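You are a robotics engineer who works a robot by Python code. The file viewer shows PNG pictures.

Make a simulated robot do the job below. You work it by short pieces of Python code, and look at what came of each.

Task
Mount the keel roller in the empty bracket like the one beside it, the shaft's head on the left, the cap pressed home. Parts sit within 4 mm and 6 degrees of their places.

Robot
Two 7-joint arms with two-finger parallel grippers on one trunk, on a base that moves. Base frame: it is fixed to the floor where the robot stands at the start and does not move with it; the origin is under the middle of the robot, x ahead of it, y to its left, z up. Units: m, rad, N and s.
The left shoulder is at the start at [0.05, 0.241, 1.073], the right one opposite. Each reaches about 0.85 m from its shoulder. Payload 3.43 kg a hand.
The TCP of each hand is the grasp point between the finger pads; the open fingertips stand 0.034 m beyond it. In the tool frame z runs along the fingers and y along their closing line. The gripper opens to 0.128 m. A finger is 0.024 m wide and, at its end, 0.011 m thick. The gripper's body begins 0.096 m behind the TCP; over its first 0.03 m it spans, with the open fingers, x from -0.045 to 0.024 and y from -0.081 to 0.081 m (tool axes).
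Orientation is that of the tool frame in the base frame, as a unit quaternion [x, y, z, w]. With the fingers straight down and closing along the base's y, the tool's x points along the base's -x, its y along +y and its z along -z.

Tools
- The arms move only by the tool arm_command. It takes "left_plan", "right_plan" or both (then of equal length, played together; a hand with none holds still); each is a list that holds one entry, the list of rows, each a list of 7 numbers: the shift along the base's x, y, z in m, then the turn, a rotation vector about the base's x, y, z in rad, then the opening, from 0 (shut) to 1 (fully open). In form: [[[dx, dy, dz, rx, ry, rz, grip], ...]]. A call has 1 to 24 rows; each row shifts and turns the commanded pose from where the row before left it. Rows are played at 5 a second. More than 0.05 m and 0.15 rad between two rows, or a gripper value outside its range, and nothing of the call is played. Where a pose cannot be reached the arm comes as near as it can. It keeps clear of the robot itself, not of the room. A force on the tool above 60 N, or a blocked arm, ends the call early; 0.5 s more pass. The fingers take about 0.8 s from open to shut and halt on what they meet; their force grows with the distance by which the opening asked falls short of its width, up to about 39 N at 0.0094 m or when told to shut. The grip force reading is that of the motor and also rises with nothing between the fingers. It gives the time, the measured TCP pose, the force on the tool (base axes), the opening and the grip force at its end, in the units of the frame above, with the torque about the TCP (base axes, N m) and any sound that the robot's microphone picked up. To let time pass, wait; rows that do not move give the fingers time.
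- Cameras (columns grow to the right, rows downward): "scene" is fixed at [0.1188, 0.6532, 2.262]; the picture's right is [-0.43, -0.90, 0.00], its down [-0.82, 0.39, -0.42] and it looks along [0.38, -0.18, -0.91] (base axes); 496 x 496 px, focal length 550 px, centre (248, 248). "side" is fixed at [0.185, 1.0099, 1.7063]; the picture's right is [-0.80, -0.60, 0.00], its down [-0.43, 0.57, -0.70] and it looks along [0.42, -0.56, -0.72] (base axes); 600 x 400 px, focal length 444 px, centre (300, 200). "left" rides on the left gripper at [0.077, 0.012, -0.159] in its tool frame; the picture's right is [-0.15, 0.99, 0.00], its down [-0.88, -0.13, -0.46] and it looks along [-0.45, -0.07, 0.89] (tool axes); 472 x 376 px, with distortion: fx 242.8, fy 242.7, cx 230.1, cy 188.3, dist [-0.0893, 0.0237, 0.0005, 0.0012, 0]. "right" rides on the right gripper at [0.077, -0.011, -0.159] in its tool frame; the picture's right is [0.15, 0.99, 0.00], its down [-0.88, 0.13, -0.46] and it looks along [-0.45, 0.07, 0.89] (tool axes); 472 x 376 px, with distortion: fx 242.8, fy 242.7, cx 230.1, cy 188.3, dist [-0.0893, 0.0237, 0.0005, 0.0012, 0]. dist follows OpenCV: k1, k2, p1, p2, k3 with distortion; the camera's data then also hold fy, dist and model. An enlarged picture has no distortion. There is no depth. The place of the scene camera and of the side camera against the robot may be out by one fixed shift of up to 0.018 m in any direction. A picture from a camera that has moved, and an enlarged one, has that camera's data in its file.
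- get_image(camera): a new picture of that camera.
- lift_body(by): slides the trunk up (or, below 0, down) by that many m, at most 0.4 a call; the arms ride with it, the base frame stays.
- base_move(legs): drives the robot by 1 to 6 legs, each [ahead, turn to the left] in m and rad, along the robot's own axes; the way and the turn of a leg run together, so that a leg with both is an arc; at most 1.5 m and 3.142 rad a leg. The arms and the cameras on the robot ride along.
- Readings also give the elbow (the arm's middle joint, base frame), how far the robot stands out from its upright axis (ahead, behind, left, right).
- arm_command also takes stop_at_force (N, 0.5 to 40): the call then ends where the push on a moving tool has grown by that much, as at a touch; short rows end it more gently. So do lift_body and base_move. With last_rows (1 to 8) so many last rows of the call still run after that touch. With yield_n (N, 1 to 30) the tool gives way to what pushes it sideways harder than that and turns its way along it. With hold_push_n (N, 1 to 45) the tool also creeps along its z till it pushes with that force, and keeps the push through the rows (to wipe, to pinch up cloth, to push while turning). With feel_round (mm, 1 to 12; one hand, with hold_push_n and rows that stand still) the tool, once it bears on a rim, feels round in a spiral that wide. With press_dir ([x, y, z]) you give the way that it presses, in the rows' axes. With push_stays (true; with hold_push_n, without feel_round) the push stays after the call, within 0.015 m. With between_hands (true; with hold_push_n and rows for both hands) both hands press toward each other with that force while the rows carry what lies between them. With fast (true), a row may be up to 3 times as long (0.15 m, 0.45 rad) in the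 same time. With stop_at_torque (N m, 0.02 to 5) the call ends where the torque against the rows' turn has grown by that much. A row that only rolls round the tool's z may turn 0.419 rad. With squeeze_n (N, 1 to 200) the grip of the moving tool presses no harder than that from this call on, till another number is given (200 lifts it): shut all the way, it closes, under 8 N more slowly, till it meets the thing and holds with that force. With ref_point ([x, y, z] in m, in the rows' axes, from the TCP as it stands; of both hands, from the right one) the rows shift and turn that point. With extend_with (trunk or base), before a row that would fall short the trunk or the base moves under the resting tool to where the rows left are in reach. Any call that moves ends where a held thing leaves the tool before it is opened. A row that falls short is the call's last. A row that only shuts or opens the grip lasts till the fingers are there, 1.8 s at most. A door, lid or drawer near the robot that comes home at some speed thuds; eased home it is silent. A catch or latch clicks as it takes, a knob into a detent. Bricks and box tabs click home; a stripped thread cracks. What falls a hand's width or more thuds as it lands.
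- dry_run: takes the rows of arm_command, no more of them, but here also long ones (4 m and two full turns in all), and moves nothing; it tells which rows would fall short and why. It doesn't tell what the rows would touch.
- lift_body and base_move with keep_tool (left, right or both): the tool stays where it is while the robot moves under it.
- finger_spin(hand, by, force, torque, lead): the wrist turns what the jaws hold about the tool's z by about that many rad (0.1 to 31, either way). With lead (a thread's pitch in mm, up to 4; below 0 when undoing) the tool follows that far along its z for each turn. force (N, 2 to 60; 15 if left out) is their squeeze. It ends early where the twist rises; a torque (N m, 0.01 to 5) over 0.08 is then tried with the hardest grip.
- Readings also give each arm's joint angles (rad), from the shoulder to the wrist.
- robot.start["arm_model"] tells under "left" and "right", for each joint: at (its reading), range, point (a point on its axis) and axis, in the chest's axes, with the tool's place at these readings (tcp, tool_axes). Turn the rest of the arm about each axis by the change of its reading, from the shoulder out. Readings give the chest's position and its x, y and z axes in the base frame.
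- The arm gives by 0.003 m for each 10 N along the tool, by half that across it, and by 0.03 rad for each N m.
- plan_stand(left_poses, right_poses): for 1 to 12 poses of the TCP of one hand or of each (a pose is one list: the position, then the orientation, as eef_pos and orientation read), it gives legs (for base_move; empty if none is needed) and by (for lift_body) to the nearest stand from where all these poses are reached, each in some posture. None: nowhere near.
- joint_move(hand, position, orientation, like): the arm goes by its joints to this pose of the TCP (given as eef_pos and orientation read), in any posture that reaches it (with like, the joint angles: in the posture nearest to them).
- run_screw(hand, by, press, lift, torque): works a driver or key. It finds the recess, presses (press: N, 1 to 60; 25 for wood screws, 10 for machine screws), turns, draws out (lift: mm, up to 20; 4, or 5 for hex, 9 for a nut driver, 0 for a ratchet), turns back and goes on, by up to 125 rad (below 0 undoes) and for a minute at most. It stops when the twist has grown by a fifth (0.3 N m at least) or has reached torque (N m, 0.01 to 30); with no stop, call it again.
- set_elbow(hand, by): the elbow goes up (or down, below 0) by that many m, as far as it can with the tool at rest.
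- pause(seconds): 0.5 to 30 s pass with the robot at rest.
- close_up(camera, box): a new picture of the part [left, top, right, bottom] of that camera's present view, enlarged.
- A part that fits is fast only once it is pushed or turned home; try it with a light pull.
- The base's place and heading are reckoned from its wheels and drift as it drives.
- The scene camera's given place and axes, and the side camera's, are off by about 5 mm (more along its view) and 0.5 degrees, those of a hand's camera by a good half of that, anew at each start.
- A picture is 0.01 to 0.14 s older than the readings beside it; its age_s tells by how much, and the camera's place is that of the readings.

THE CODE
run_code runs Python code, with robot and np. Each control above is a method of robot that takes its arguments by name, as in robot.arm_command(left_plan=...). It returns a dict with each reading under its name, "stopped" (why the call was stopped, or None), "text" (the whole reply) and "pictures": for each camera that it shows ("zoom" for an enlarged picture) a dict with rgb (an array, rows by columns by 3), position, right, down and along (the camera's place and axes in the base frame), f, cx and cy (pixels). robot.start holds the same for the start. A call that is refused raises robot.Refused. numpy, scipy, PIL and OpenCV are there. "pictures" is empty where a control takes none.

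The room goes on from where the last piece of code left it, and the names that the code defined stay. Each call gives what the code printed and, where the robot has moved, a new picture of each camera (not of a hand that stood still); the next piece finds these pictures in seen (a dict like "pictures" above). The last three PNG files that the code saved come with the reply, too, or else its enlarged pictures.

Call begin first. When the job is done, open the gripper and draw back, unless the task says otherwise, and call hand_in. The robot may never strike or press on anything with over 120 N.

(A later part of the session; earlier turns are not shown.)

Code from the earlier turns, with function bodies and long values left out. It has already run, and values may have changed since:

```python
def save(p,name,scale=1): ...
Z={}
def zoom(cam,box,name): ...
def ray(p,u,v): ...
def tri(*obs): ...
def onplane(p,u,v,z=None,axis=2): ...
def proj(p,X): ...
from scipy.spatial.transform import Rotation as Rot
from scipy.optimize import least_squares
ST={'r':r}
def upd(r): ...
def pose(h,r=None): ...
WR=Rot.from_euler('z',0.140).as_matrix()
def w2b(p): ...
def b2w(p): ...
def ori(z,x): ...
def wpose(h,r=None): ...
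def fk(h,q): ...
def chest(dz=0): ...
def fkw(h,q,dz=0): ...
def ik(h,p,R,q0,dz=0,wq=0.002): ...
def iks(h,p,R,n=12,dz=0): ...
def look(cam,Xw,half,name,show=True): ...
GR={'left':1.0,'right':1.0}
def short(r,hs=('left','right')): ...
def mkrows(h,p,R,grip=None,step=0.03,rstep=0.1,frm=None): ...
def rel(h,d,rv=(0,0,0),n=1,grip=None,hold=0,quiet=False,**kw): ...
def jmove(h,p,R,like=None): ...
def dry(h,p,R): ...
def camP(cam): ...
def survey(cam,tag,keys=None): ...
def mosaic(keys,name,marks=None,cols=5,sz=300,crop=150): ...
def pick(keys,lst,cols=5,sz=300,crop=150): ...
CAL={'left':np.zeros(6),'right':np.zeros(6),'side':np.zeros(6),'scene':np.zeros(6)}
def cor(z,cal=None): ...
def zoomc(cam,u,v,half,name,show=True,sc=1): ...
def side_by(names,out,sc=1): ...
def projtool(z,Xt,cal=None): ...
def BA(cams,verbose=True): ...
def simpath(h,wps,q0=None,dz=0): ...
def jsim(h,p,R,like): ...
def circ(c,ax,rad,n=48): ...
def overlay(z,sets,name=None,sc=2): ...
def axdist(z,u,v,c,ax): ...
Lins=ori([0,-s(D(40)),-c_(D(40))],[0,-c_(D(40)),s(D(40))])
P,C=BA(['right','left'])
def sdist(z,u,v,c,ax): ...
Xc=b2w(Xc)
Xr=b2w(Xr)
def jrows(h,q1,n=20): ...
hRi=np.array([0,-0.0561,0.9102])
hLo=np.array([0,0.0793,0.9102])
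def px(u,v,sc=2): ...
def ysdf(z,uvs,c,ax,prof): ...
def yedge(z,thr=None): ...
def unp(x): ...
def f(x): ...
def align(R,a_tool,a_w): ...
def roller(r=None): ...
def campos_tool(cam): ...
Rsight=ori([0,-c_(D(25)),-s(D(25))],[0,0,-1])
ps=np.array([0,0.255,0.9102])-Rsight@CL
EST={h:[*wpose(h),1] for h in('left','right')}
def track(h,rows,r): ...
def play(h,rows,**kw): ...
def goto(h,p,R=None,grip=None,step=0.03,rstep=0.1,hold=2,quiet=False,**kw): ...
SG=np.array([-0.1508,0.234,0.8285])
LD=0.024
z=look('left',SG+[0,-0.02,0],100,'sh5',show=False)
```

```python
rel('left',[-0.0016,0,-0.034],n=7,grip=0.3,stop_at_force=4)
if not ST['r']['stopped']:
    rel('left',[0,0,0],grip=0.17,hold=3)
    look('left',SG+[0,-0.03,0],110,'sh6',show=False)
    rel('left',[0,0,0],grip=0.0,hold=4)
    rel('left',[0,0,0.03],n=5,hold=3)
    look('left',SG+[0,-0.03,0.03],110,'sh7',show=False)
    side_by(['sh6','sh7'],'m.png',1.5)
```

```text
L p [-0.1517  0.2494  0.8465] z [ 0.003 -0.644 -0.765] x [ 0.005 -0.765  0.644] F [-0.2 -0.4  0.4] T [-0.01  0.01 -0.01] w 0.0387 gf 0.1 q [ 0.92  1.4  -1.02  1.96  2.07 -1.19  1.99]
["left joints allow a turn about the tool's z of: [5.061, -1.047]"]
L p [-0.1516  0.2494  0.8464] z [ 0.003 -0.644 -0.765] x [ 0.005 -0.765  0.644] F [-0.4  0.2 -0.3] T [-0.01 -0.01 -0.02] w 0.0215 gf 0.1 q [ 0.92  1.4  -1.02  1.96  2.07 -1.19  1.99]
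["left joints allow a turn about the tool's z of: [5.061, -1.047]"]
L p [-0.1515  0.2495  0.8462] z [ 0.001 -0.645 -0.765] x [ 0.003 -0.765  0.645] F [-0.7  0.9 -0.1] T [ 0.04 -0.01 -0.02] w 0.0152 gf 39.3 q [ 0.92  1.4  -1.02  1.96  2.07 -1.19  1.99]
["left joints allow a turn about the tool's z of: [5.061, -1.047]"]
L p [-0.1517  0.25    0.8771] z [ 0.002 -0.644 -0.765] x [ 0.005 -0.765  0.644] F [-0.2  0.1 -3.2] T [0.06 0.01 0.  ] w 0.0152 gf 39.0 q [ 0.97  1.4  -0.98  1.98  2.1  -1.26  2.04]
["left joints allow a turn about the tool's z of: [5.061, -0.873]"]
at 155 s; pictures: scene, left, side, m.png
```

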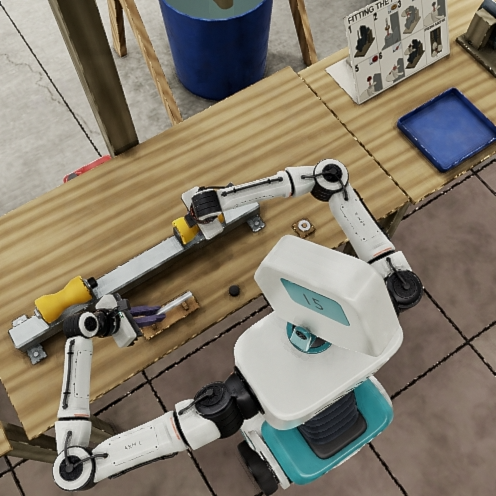

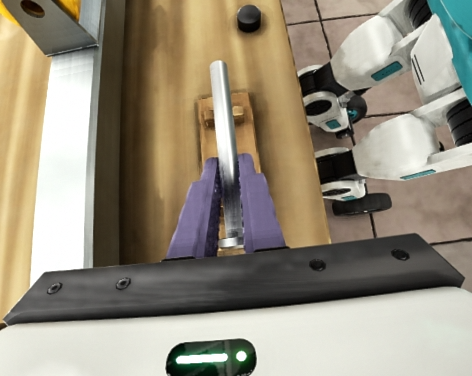

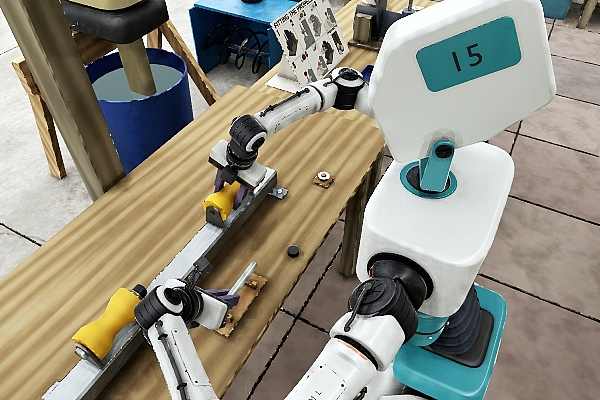

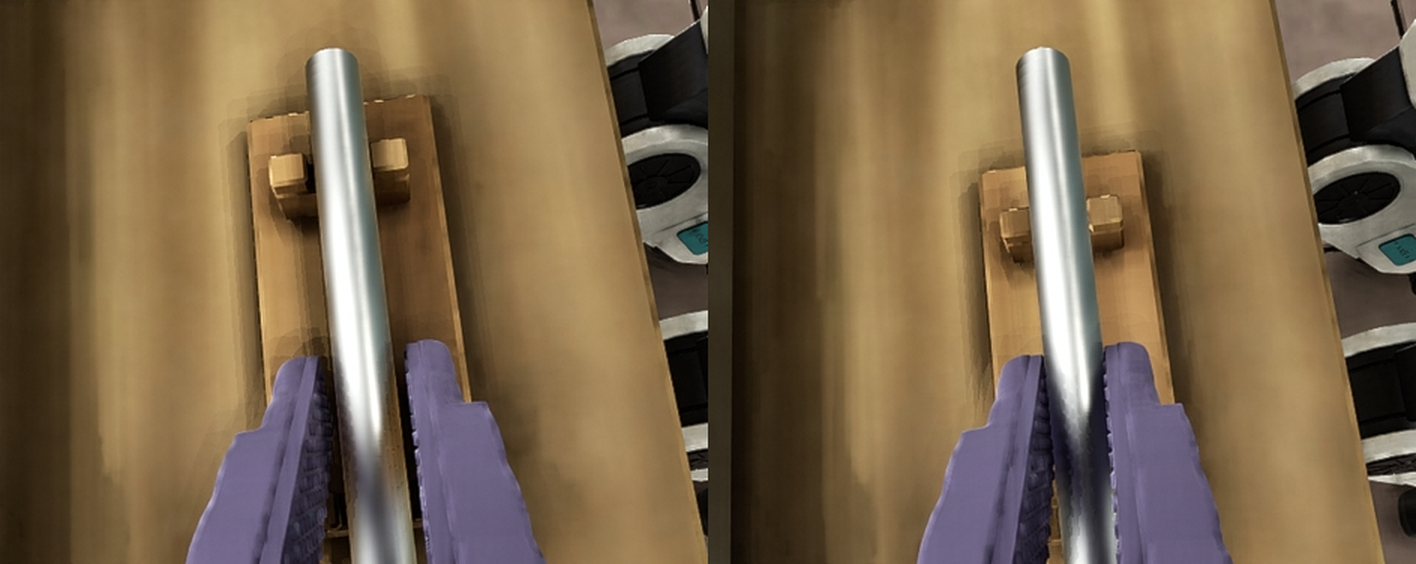

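```python
TIP=np.array([0.0003,-0.1225,-0.0178])
goto('left',[-0.15,0.235,0.97],Lins,quiet=True)
goto('left',[0,0.225,0.97],Lins,quiet=True)
goto('left',hLo+[0,0.012,0]-TIP,Lins,step=0.008,stop_at_force=4)
z=look('left',hLo+[0,0.02,0],45,'in1',show=False)
p,R=wpose('left');tip=p+TIP
overlay(z,[circ(hLo,[0,1,0],0.0085),circ(tip+[0,0.001,0],[0,1,0],0.008,24)],'m.png')
save(z,'n.png',2)
look('side',hLo+[0,0.04,-0.01],45,'in1s')
print(EST['left'][0],wpose('right')[0])
```

```text
L p [-0.0017  0.2142  0.9277] z [ 0.004 -0.645 -0.764] x [ 0.002 -0.764  0.645] F [-0.3  0.  -2.7] T [ 0.07 -0.04  0.02] w 0.0152 gf 38.8 q [ 1.28  0.87 -1.    1.36  1.94 -1.54  2.07]
["left joints allow a turn about the tool's z of: [5.061, -0.873]"]
[-0.0006  0.2139  0.9279] [-0.0052  0.0131  0.9231]
at 161 s; pictures: scene, left, side, m.png, n.png, in1s.png
```

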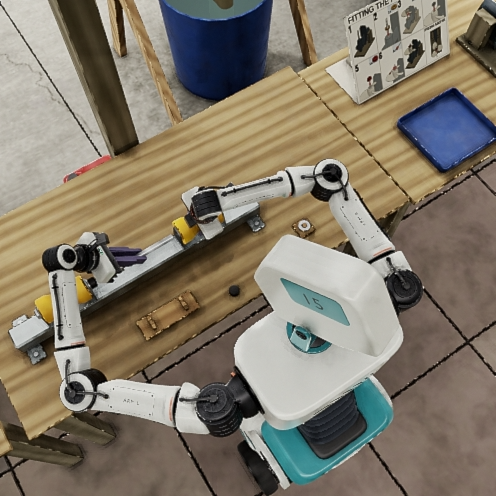

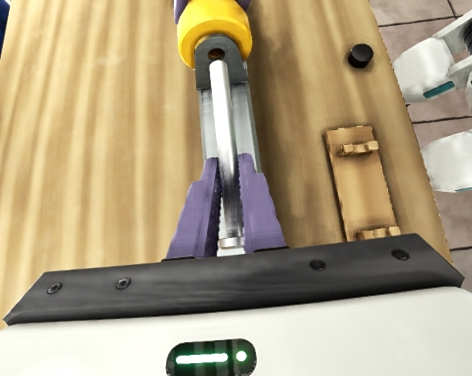

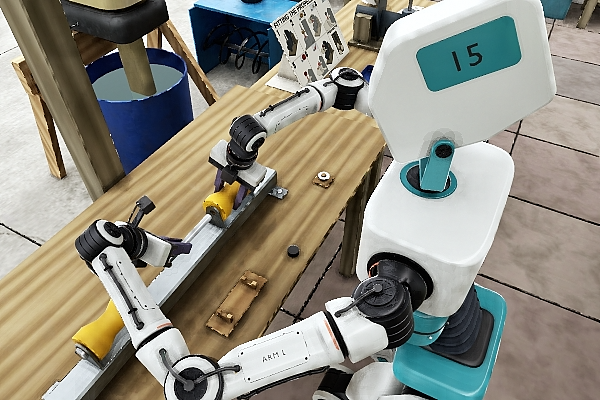

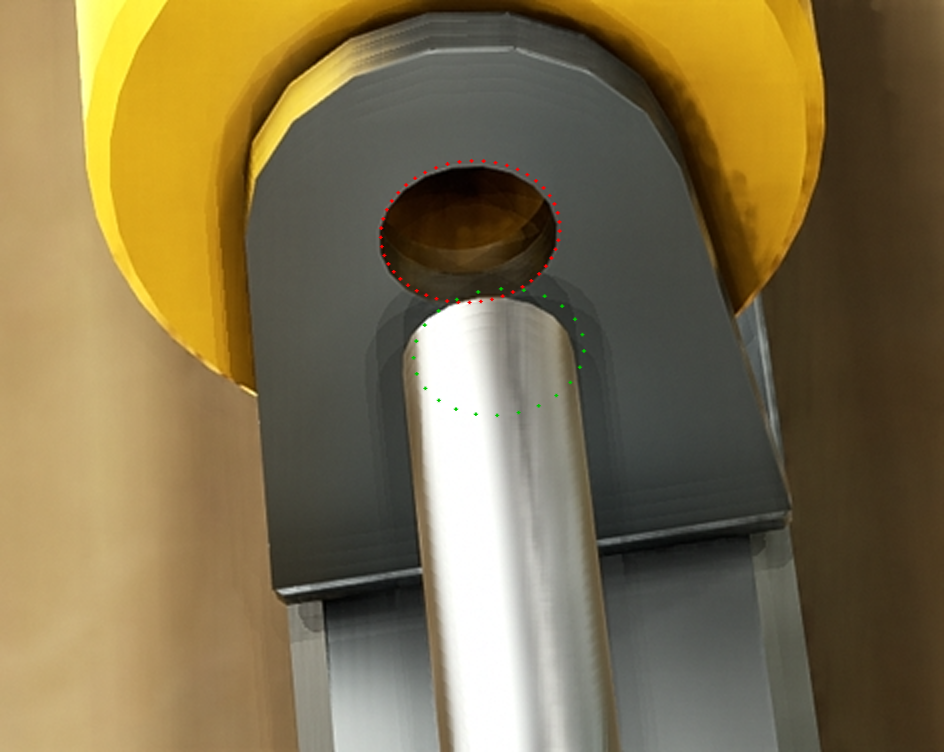

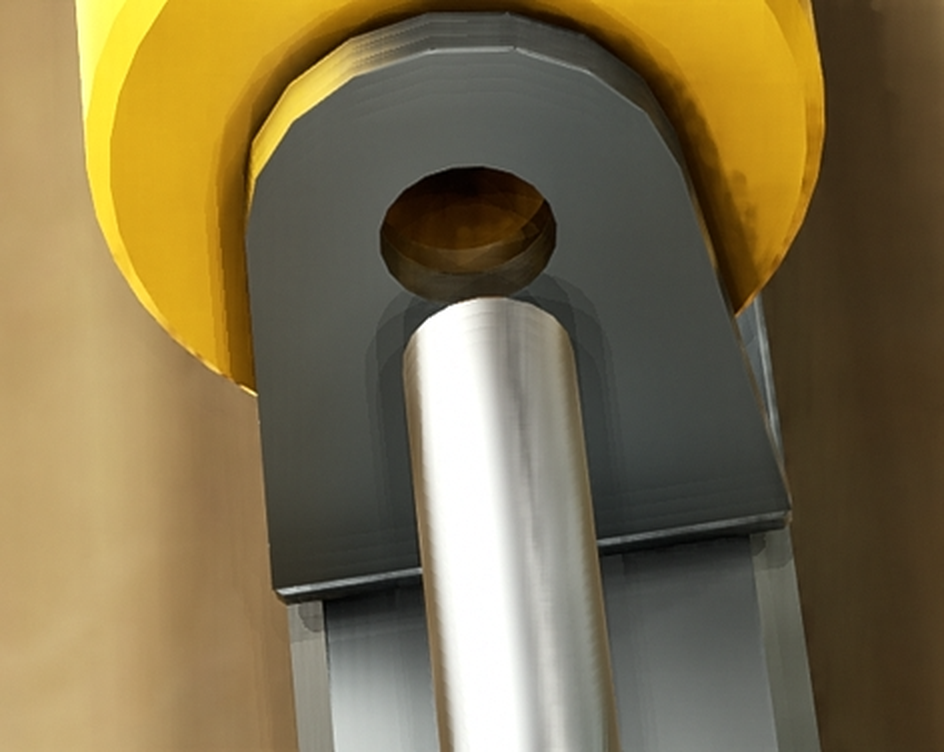

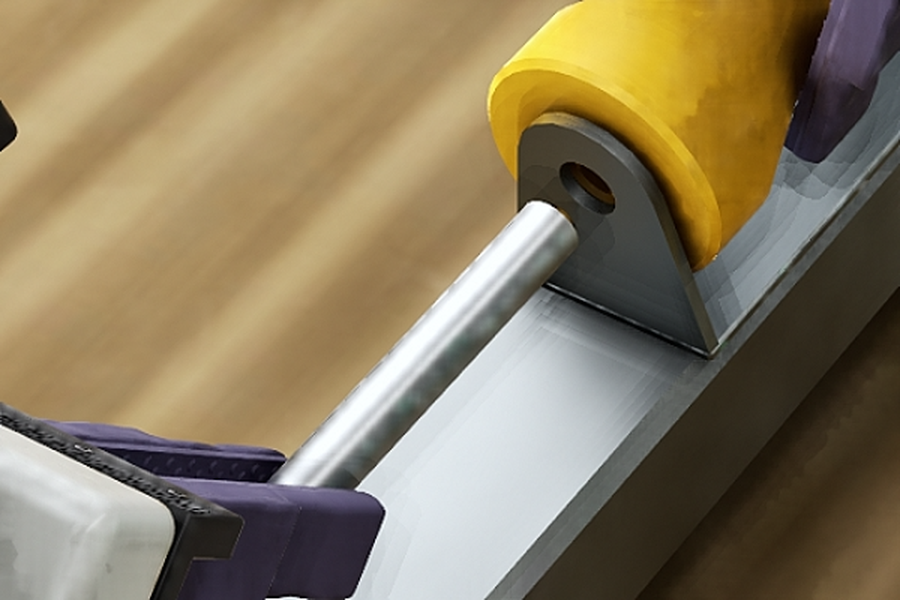

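```python
def anchored(z,X,uv):
    """copy of picture data shifted so that X projects at uv"""
    zz=cor(z);o,d=ray(zz,*uv);Xb=w2b(X);t=(Xb-o)@d
    o2=dict(zz);o2['position']=Xb-d*t;o2['cam']='fixed';o2['rgb']=z['rgb'];return o2
CAL['fixed']=np.zeros(6)
def fitaxis(views,y0,x0=(0,0.9102),rad=0.008):
    def f(x): return [abs(sdist(z,u,v,[x[0],y0,x[1]],[x[2],1,x[3]])[0])-x[4] for z,pts in views for u,v in pts]+[(x[4]-rad)]
    so=least_squares(f,[*x0,0,0,rad],x_scale=1e-3);print('x,z,dx/dy,dz/dy,r',so.x,(so.fun*1000).round(2));return so.x
za=anchored(Z['in1'],hLo,(468/2,235/2));zb=anchored(Z['in1s'],hLo,(587/1.5,187/1.5))
fitaxis([(za,np.array([(404,370),(440,740),(576,350),(620,740)])/2),(zb,np.array([(520,211),(275,476),(577,243),(358,484)])/1.5)],0.092)
```

```text
x,z,dx/dy,dz/dy,r [-0.0009  0.912   0.0058 -0.0252  0.0078] [ 0.18  0.14  0.16  0.13 -0.22 -0.19 -0.14 -0.22 -0.17]
at 161 s; pictures: none, as the robot has not moved
```

```python
for k in['a.png','b.png','c.png']: Z[k]['cam']='side'
for k in['d.png','e.png','f.png','i.png']: Z[k]['cam']='scene'
zc=look('side',Xc,20,'caps',show=False)
pts=[('a.png',hRi,(305,123)),('a.png',hLo,(151,289)),('a.png',P['bR'],(285,209)),('a.png',P['bF'],(485,179)),('c.png',Xr,(364,64)),('c.png',np.array([-0.1399,-0.2607,0.8217]),(241,311)),('b.png',np.array([-0.1506,0.292,0.828]),(178,326))]
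def f(x):
    res=[]
    for k,X,uv in pts:
        zz=cor(Z[k],x);res+=list((proj(zz,w2b(X))-uv)*((w2b(X)-zz['position'])@zz['along'])/zz['f']/0.0006)
    return np.r_[res,x/np.array([.03]*3+[.02]*3)]
so=least_squares(f,np.zeros(6),x_scale=1e-3);print(so.x,(so.fun*.6).round(1));CAL['side']=so.x
za=anchored(Z['in1'],hLo,(468/2,235/2));zb=anchored(Z['in1s'],hLo,(587/1.5,187/1.5))
fitaxis([(za,np.array([(404,370),(440,740),(576,350),(620,740)])/2),(zb,np.array([(520,211),(275,476),(577,243),(358,484)])/1.5)],0.092)
z=look('side',hLo+[0,0.03,0],30,'in2s',show=False);zb=anchored(z,hLo,proj(cor(z),w2b(hLo)))
overlay(z,[circ(hLo,[0,1,0],0.0085)]+[circ(hLo+[0,t,0],[0,1,0],0.008,24) for t in(0.013,0.06,0.09)],'m.png')
save(z,'n.png',2)
```

```text
[-0.0101 -0.0031 -0.0129  0.0022  0.0013  0.0045] [ 0.3  0.3  1.  -0.4  0.4 -0.4  0.4  0.  -1.1 -0.1  0.2 -0.1 -1.3  0.7 -0.2 -0.1 -0.3  0.1  0.   0.1]
x,z,dx/dy,dz/dy,r [-0.0009  0.9121  0.0054 -0.0189  0.0079] [ 0.15  0.1   0.13  0.09 -0.16 -0.16 -0.11 -0.18 -0.14]
at 161 s; pictures: m.png, n.png
```

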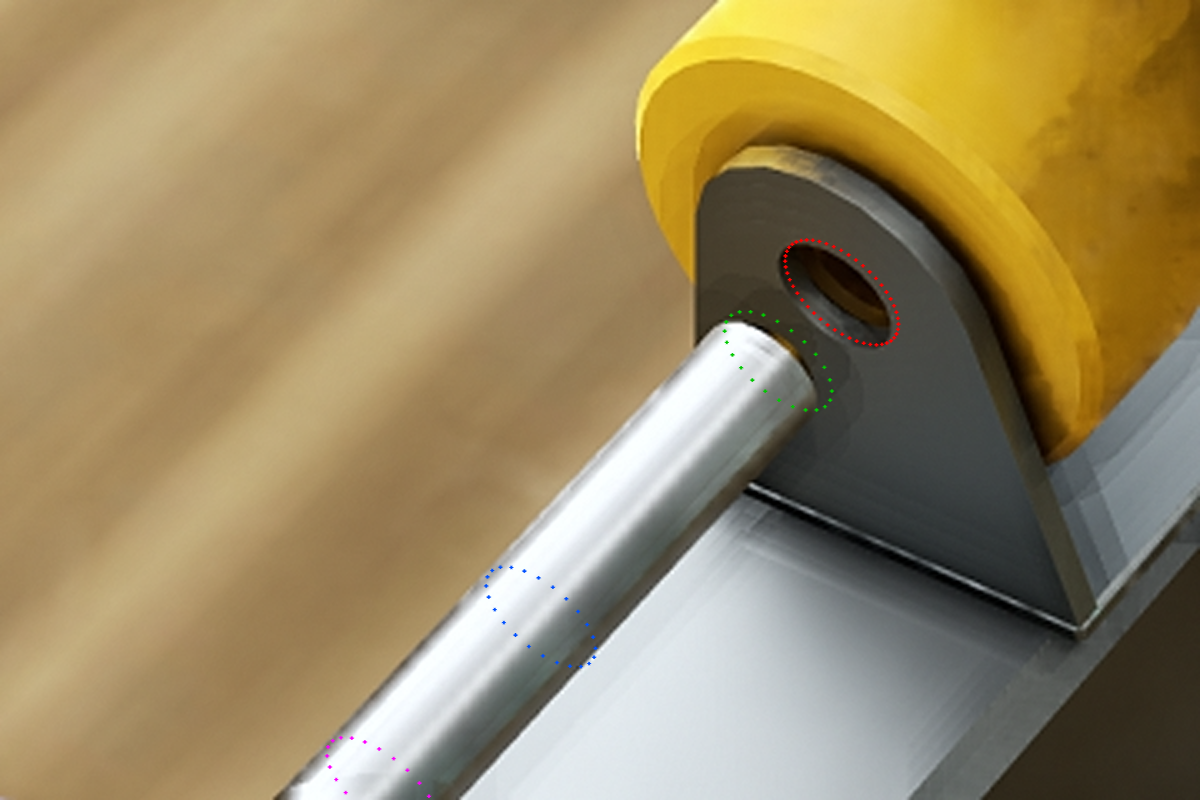

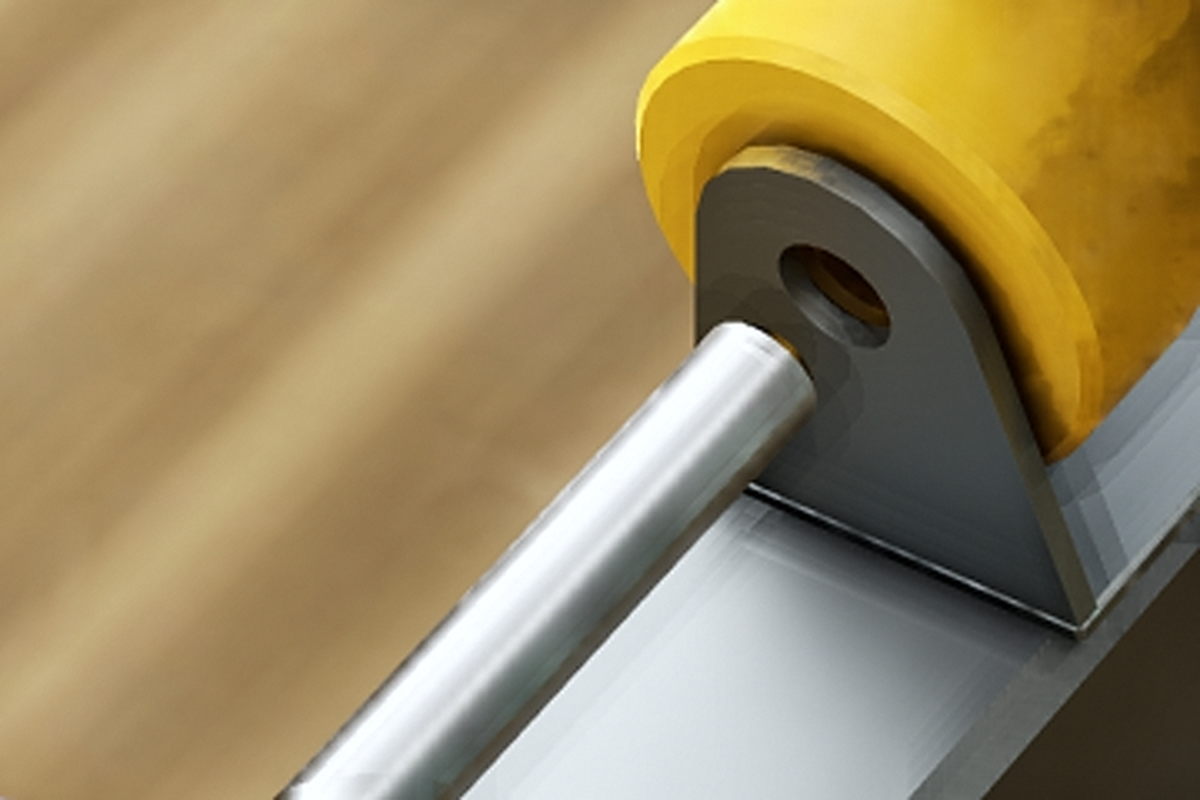

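```python
def about(h,pt_rel,d,rv,n=2,**kw):
    """shift the point pt_rel (from the TCP, work axes) by d and turn about it"""
    Rr=Rot.from_rotvec(rv).as_matrix();dd=np.array(d)+np.array(pt_rel)-Rr@np.array(pt_rel)
    return rel(h,dd,rv,n=n,**kw)
about('left',TIP,[0.0009,-0.009,-0.0014],[0.012,0,0.004],n=4,hold=3,stop_at_force=3)
z=look('left',hLo+[0,0.01,0],39,'in3')
z=look('side',hLo+[0,0.02,0],30,'in3s')
look('right',hRi,60,'ref_r2',show=False);side_by(['ref_r','ref_r2'],'m.png',1.5)
```

```text
L p [0.0002 0.2043 0.9265] z [ 0.001 -0.64  -0.769] x [ 0.002 -0.769  0.64 ] F [ 1.   0.2 -2.9] T [ 0.07 -0.01 -0.04] w 0.0152 gf 39.4 q [ 1.28  0.85 -1.    1.37  1.92 -1.54  2.09]
["left joints allow a turn about the tool's z of: [5.061, -0.873]"]
at 162 s; pictures: scene, left, side, in3.png, in3s.png, m.png
```

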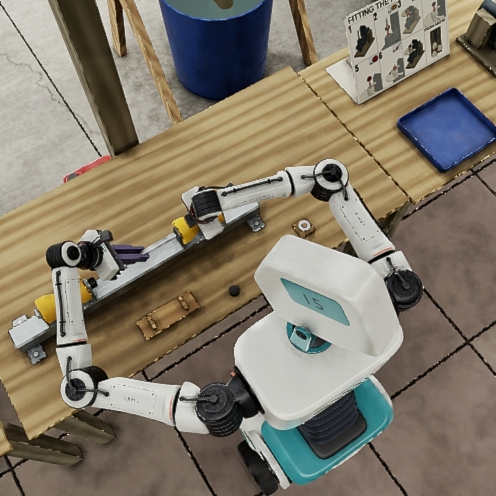

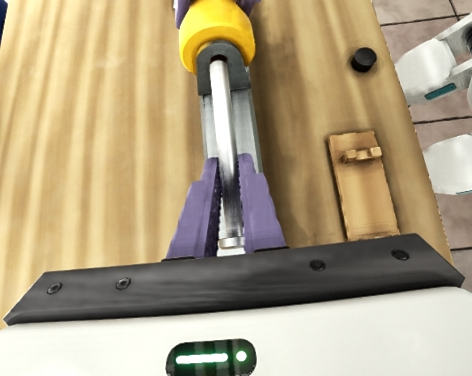

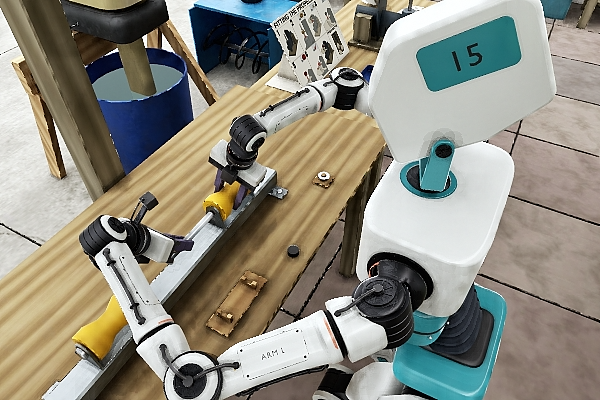

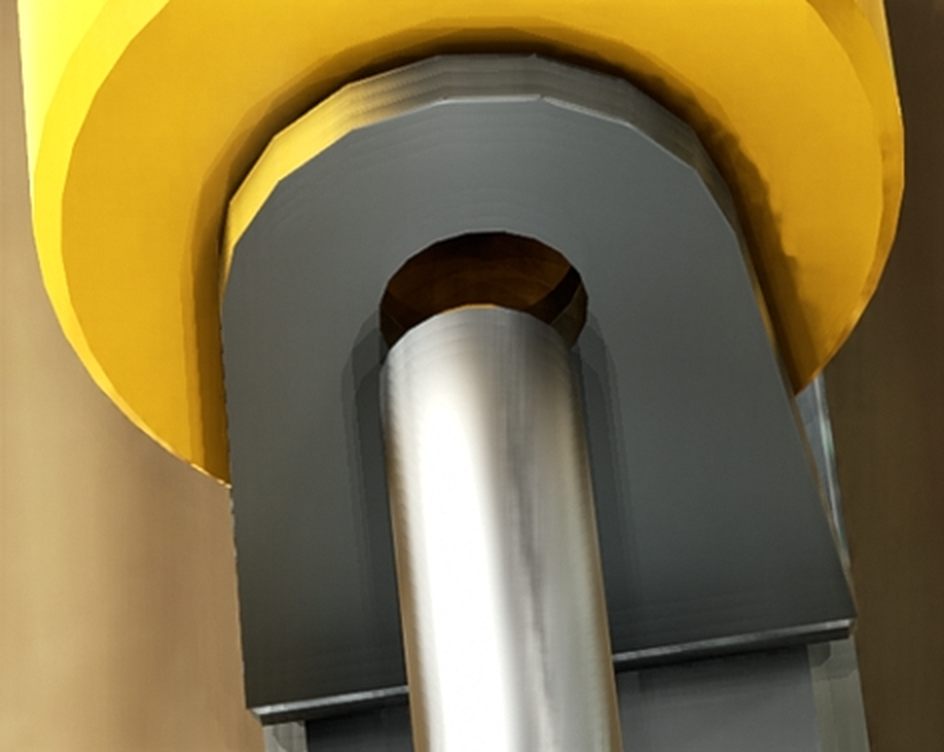

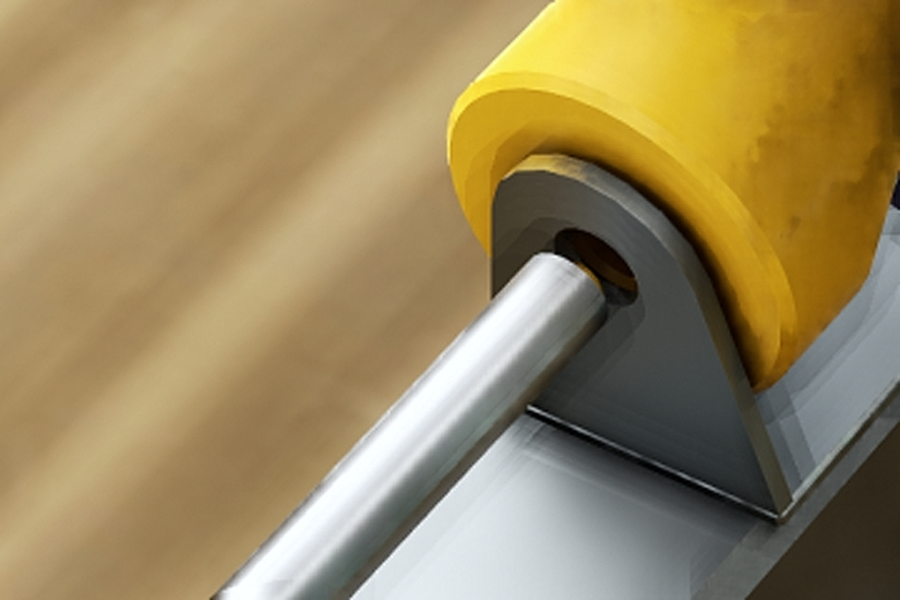

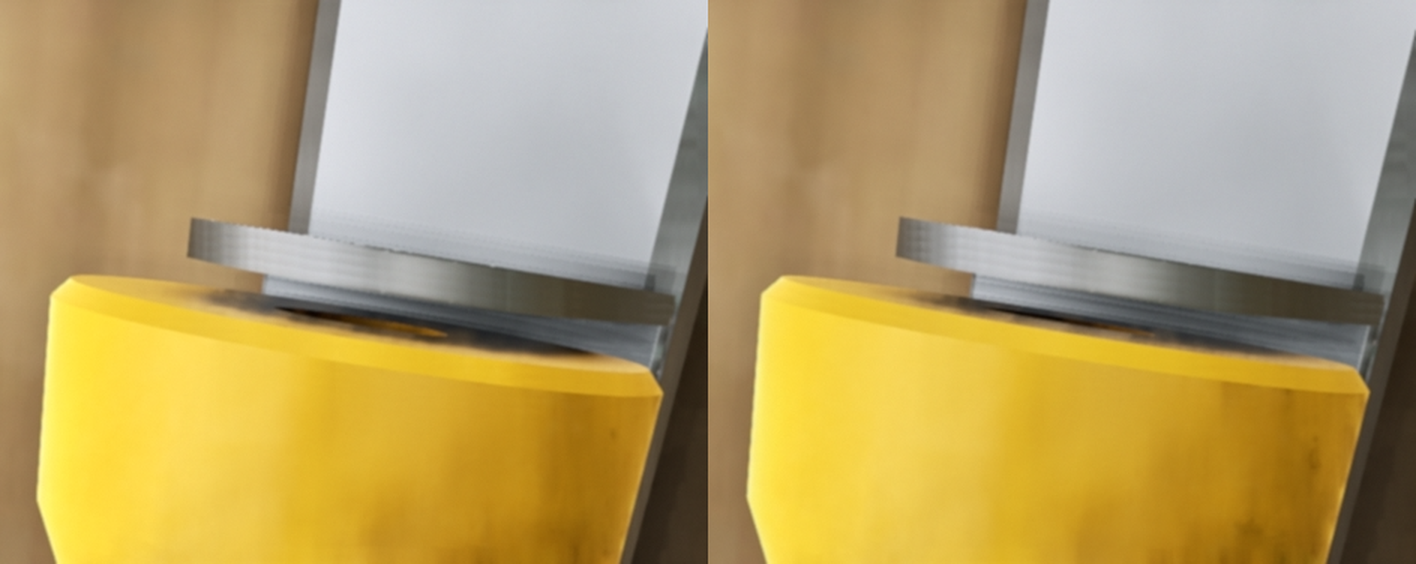

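```python
za=anchored(Z['in3'],hLo,(484/2,314/2));zb=anchored(Z['in3s'],hLo,(596/1.5,267.5/1.5))
x=fitaxis([(za,np.array([(382,400),(410,740),(583,385),(620,740)])/2),(zb,np.array([(525,267),(216,592),(603,322),(358,592)])/1.5)],0.085)
```

```text
x,z,dx/dy,dz/dy,r [ 0.0008  0.9105  0.0155 -0.021   0.008 ] [ 0.03  0.11  0.04  0.08 -0.28  0.13 -0.3   0.17 -0.01]
at 162 s; pictures: none, as the robot has not moved
```

```python
about('left',TIP,[-0.0006,-0.002,-0.0002],[0.004,0,0.003],n=2,hold=1)
r=rel('left',[0,-0.022,0],n=14,hold=3,stop_at_force=4);short(r,['right'])
z=look('left',hLo+[0,0.01,0],39,'in4')
```

```text
L p [-0.0003  0.2011  0.9268] z [ 0.008 -0.632 -0.775] x [ 0.007 -0.775  0.632] F [-0.  -1.  -2.9] T [ 0.11 -0.04  0.01] w 0.0152 gf 39.1 q [ 1.29  0.85 -1.    1.39  1.91 -1.53  2.11]
["left joints allow a turn about the tool's z of: [5.061, -0.873]"]
L p [-0.0015  0.18    0.9271] z [ 0.008 -0.632 -0.775] x [ 0.006 -0.775  0.632] F [-0.2  0.  -2.7] T [-0.02  0.03 -0.05] w 0.0152 gf 39.6 q [ 1.29  0.82 -1.01  1.41  1.9  -1.5   2.16]
["left joints allow a turn about the tool's z of: [5.061, -0.873]"]
R p [-0.0051  0.013   0.9229] z [ 0.347 -0.022 -0.937] x [-0.006 -1.     0.021] F [ 0.1  0.1 -3.8] T [-0.04 -0.02 -0.03] w 0.0488 gf 36.9 q [ 1.72  0.13 -1.55  1.45  1.37 -1.56 -0.26]
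["left joints allow a turn about the tool's z of: [5.061, -0.873]"]
at 167 s; pictures: scene, left, side, in4.png
```

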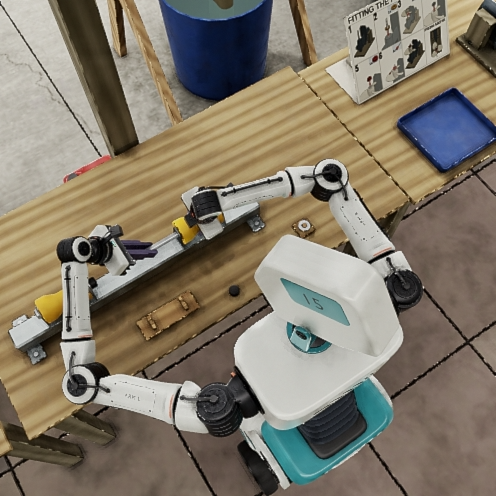

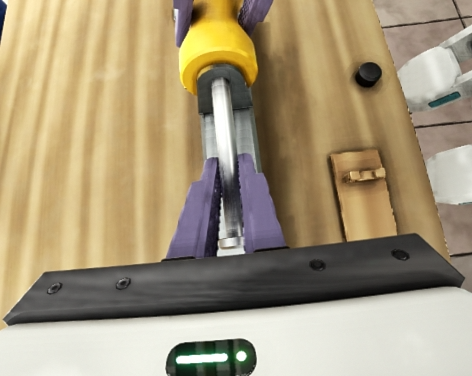

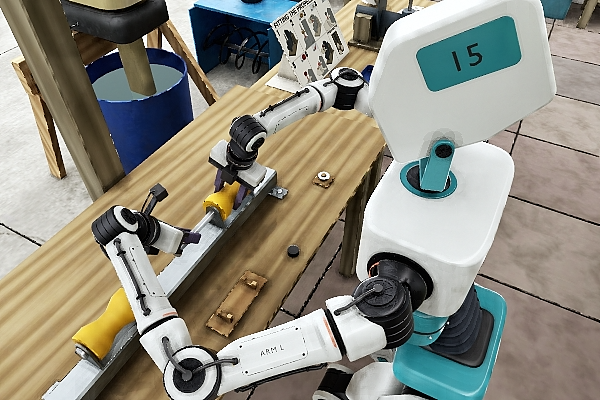

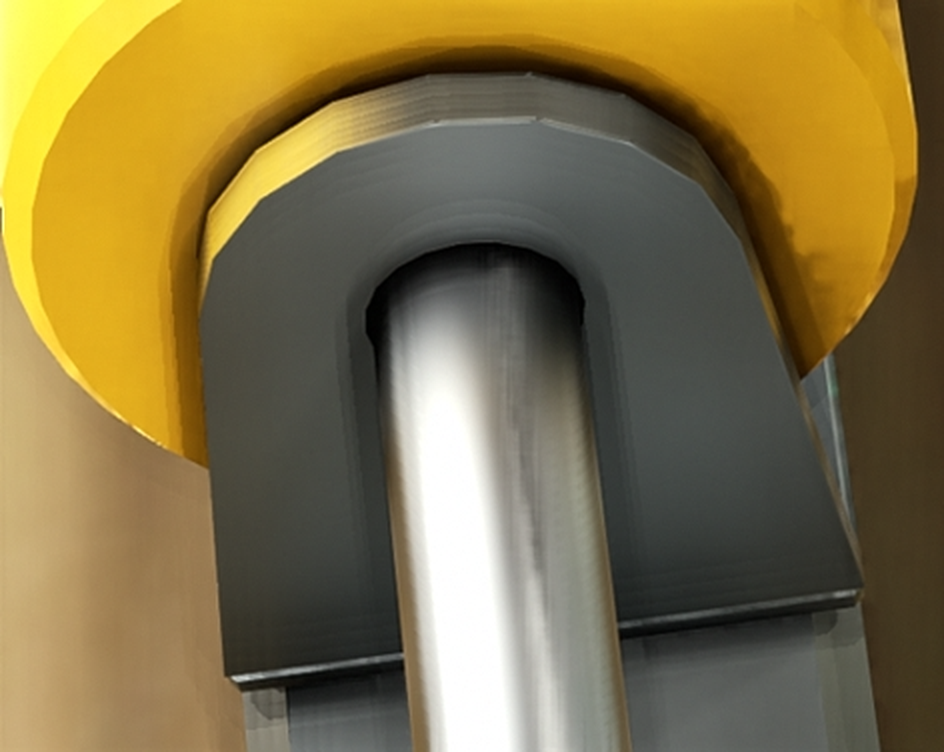

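```python
r=rel('left',[0,-0.03,0],n=10,hold=3,stop_at_force=6);short(r,['right'])
if not r['stopped']:
    r=rel('left',[0,-0.031,0],n=10,hold=3,stop_at_force=6);short(r,['right'])
z=look('side',hLo+[0,0.02,0.02],55,'in5s')
```

```text
L p [-0.001   0.149   0.9275] z [ 0.008 -0.63  -0.777] x [ 0.006 -0.777  0.63 ] F [-0.4 -0.  -2.6] T [ 0.08 -0.01 -0.04] w 0.0152 gf 39.8 q [ 1.29  0.77 -1.02  1.44  1.87 -1.47  2.23]
["left joints allow a turn about the tool's z of: [5.236, -0.873]"]
R p [-0.0052  0.0131  0.9231] z [ 0.348 -0.019 -0.937] x [-0.005 -1.     0.018] F [ 0.3 -0.2 -3.7] T [ 0.02  0.06 -0.01] w 0.0488 gf 36.9 q [ 1.72  0.13 -1.55  1.45  1.37 -1.56 -0.26]
["left joints allow a turn about the tool's z of: [5.236, -0.873]"]
L p [-0.0027  0.1191  0.9275] z [ 0.008 -0.63  -0.777] x [ 0.006 -0.777  0.63 ] F [-0.7  0.4 -3.2] T [0.06 0.01 0.  ] w 0.0152 gf 39.5 q [ 1.3   0.71 -1.03  1.45  1.83 -1.44  2.29]
["left joints allow a turn about the tool's z of: [5.236, -0.698]"]
R p [-0.0052  0.0131  0.9231] z [ 0.348 -0.019 -0.937] x [-0.005 -1.     0.018] F [ 0.3 -0.2 -4.3] T [-0.01  0.01  0.  ] w 0.0488 gf 37.1 q [ 1.72  0.13 -1.55  1.45  1.37 -1.56 -0.26]
["left joints allow a turn about the tool's z of: [5.236, -0.698]"]
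at 173 s; pictures: scene, left, side, in5s.png
```

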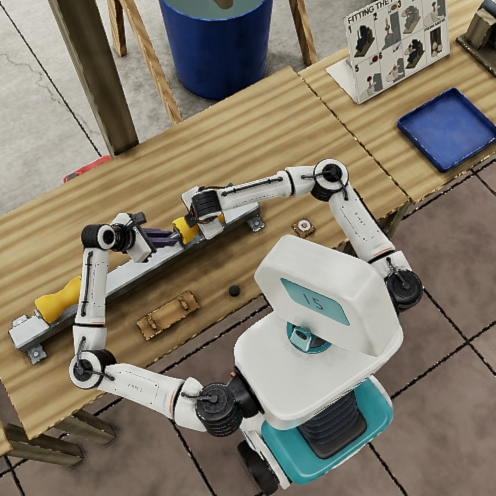

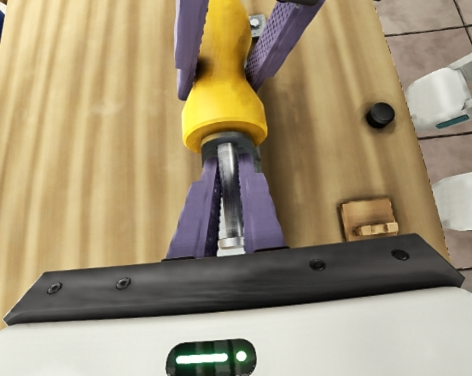

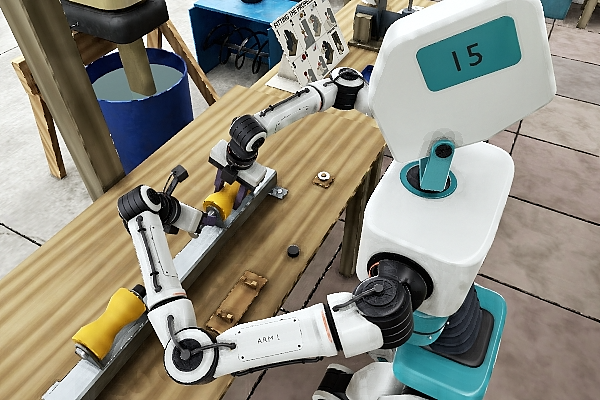

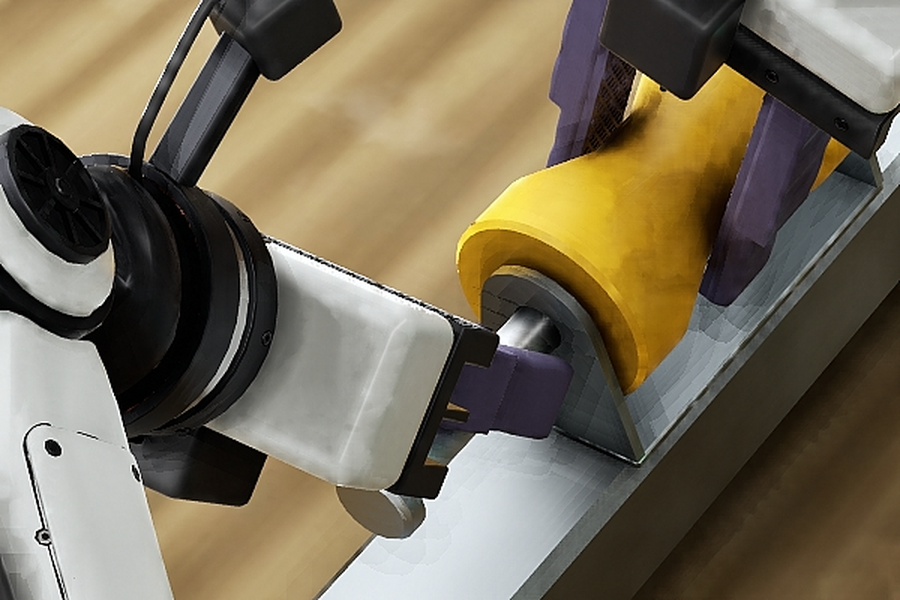

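```python
r=rel('left',[0,0,0],grip=0.18,hold=3,quiet=True)
r=rel('left',[0,0,0],grip=0.38,hold=2);short(r,['right'])
r=rel('left',[0.0008,0.088,0.001],n=6,hold=1,stop_at_force=4)
if not r['stopped']:
    rel('left',[0,0,0],grip=0.0,hold=4,squeeze_n=15)
    look('left',[0,0.162,0.91],60,'in6')
    r=rel('left',[0,-0.058,0],n=20,hold=3,stop_at_force=6);short(r,['right'])
    look('side',hLo+[0,0.02,0.02],55,'in6s')
```

```text
L p [-0.0014  0.1181  0.9276] z [ 0.008 -0.629 -0.777] x [ 0.007 -0.777  0.629] F [-0.5  1.  -1. ] T [-0.01 -0.01  0.01] w 0.0482 gf 0.1 q [ 1.3   0.71 -1.03  1.45  1.84 -1.44  2.29]
["left joints allow a turn about the tool's z of: [5.236, -0.698]"]
R p [-0.0053  0.013   0.923 ] z [ 0.344 -0.024 -0.939] x [-0.005 -1.     0.024] F [-0.7 -0.1 -4.3] T [-0.06 -0.   -0.02] w 0.0488 gf 37.3 q [ 1.72  0.13 -1.55  1.45  1.37 -1.56 -0.26]
["left joints allow a turn about the tool's z of: [5.236, -0.698]"]
L p [-0.0008  0.2075  0.9287] z [ 0.011 -0.633 -0.774] x [ 0.01  -0.774  0.633] F [-0.5  0.5  0.6] T [-0.   -0.01  0.  ] w 0.0482 gf 0.1 q [ 1.28  0.86 -1.    1.38  1.92 -1.54  2.11]
["left joints allow a turn about the tool's z of: [5.061, -0.873]"]
L p [-0.0007  0.2053  0.929 ] z [ 0.006 -0.63  -0.777] x [ 0.009 -0.777  0.63 ] F [ 0.2 -0.2  1.4] T [-0.01  0.    0.03] w 0.0006 gf 0.0 q [ 1.29  0.85 -1.    1.38  1.92 -1.54  2.11]
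["left joints allow a turn about the tool's z of: [5.061, -0.873]"]
L p [-0.0016  0.1469  0.93  ] z [ 0.005 -0.631 -0.776] x [ 0.01  -0.776  0.631] F [0.1 0.7 0.2] T [ 0.01 -0.01 -0.01] w 0.0006 gf 0.1 q [ 1.29  0.76 -1.02  1.44  1.86 -1.48  2.23]
["left joints allow a turn about the tool's z of: [5.236, -0.698]"]
R p [-0.004   0.0135  0.9218] z [ 0.346 -0.023 -0.938] x [-0.007 -1.     0.022] F [-1.1 -0.4 -4.9] T [-0.02 -0.01  0.01] w 0.0488 gf 36.9 q [ 1.72  0.13 -1.55  1.45  1.36 -1.56 -0.26]
["left joints allow a turn about the tool's z of: [5.236, -0.698]"]
at 187 s; pictures: scene, left, side, in6.png, in6s.png
```

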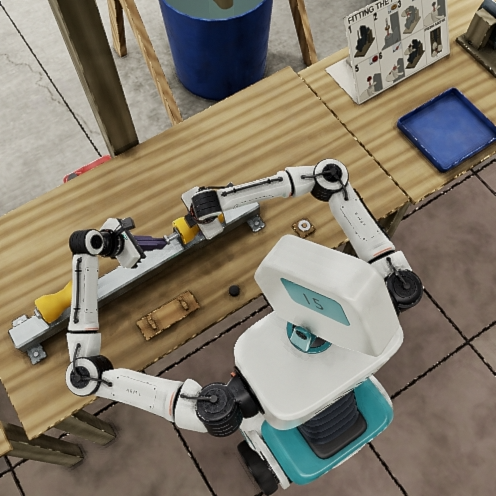

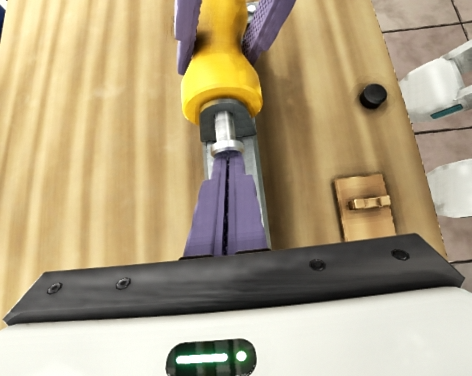

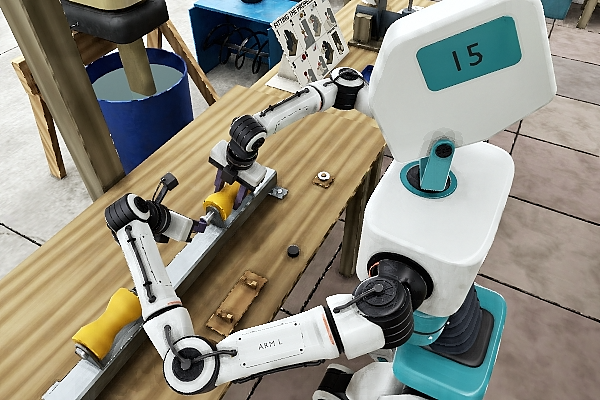

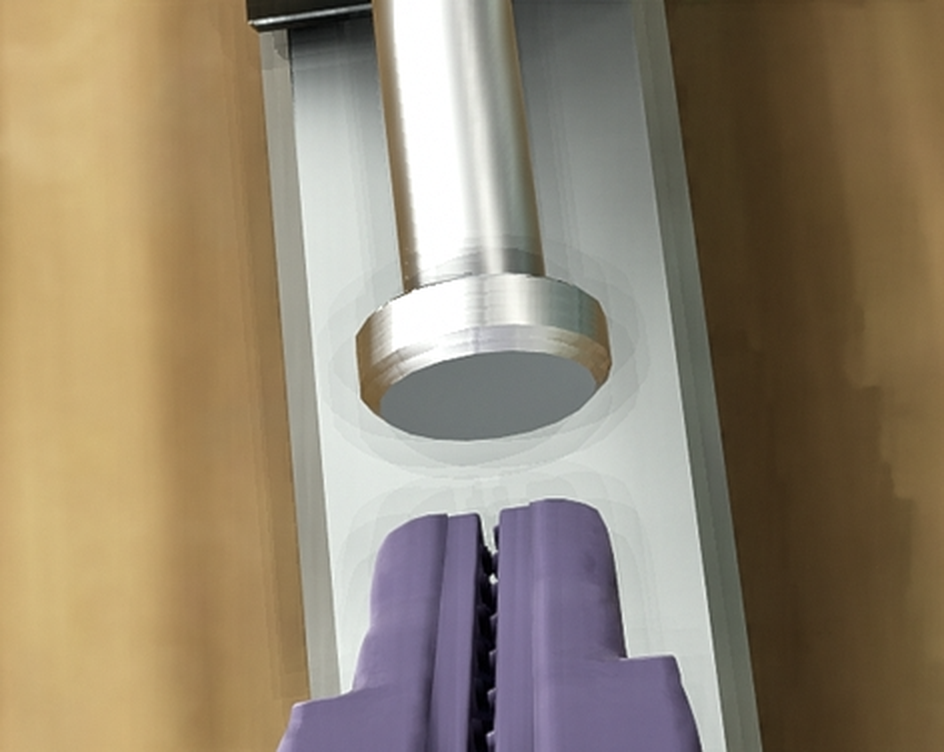

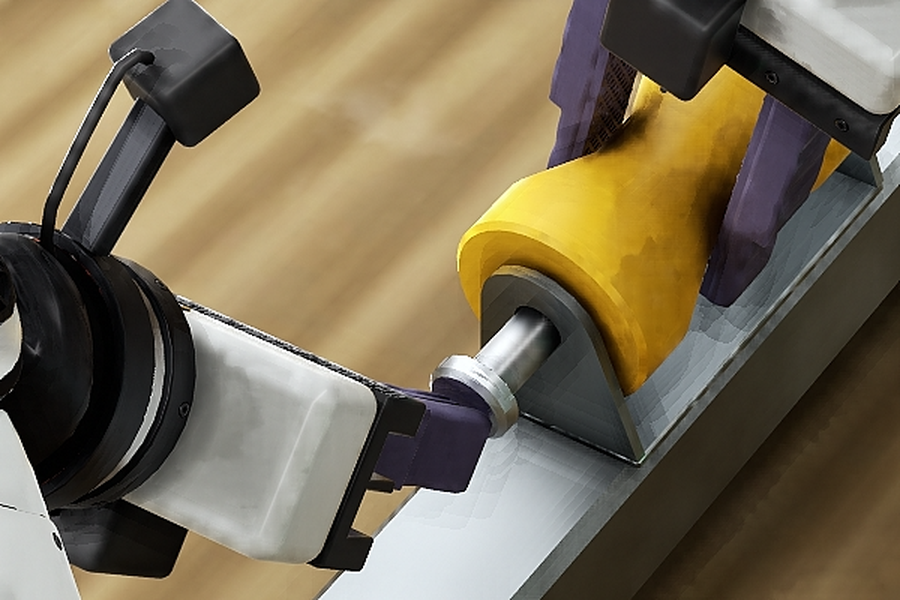

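```python
rel('right',[0.0002,0,0.0006],hold=2)
r=rel('left',[0,-0.024,0],n=16,hold=3,stop_at_force=6);short(r,['right'])
look('right',hRi,60,'in7')
```

```text
R p [-0.0035  0.0134  0.9218] z [ 0.346 -0.023 -0.938] x [-0.006 -1.     0.023] F [ 0.7 -1.1 -5.5] T [-0.01 -0.01  0.01] w 0.0488 gf 36.8 q [ 1.72  0.13 -1.55  1.45  1.36 -1.56 -0.26]
["right joints allow a turn about the tool's z of: [3.316, -2.618]"]
L p [-0.0015  0.1398  0.9301] z [ 0.004 -0.627 -0.779] x [ 0.012 -0.779  0.627] F [0.2 1.2 1. ] T [0.04 0.02 0.01] w 0.0006 gf 0.1 q [ 1.3   0.74 -1.02  1.44  1.85 -1.47  2.25]
STOPPED stopped in row 9 (left hand): the force on the tool changed by as much as was asked; the commanded pose now lies on the row's line, as far along as the tool got
["left joints allow a turn about the tool's z of: [5.236, -0.698]", "stopped in row 9 (left hand): the force on the tool changed by as much as was asked; the commanded pose now lies on the row's line, as far along as the tool got"]
R p [-0.0035  0.0133  0.9214] z [ 0.347 -0.019 -0.938] x [-0.004 -1.     0.019] F [-0.7 -0.3 -4.1] T [0.03 0.03 0.02] w 0.0488 gf 36.6 q [ 1.72  0.13 -1.55  1.45  1.36 -1.55 -0.26]
STOPPED stopped in row 9 (left hand): the force on the tool changed by as much as was asked; the commanded pose now lies on the row's line, as far along as the tool got
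["left joints allow a turn about the tool's z of: [5.236, -0.698]", "stopped in row 9 (left hand): the force on the tool changed by as much as was asked; the commanded pose now lies on the row's line, as far along as the tool got"]
at 190 s; pictures: scene, left, side, in7.png
```

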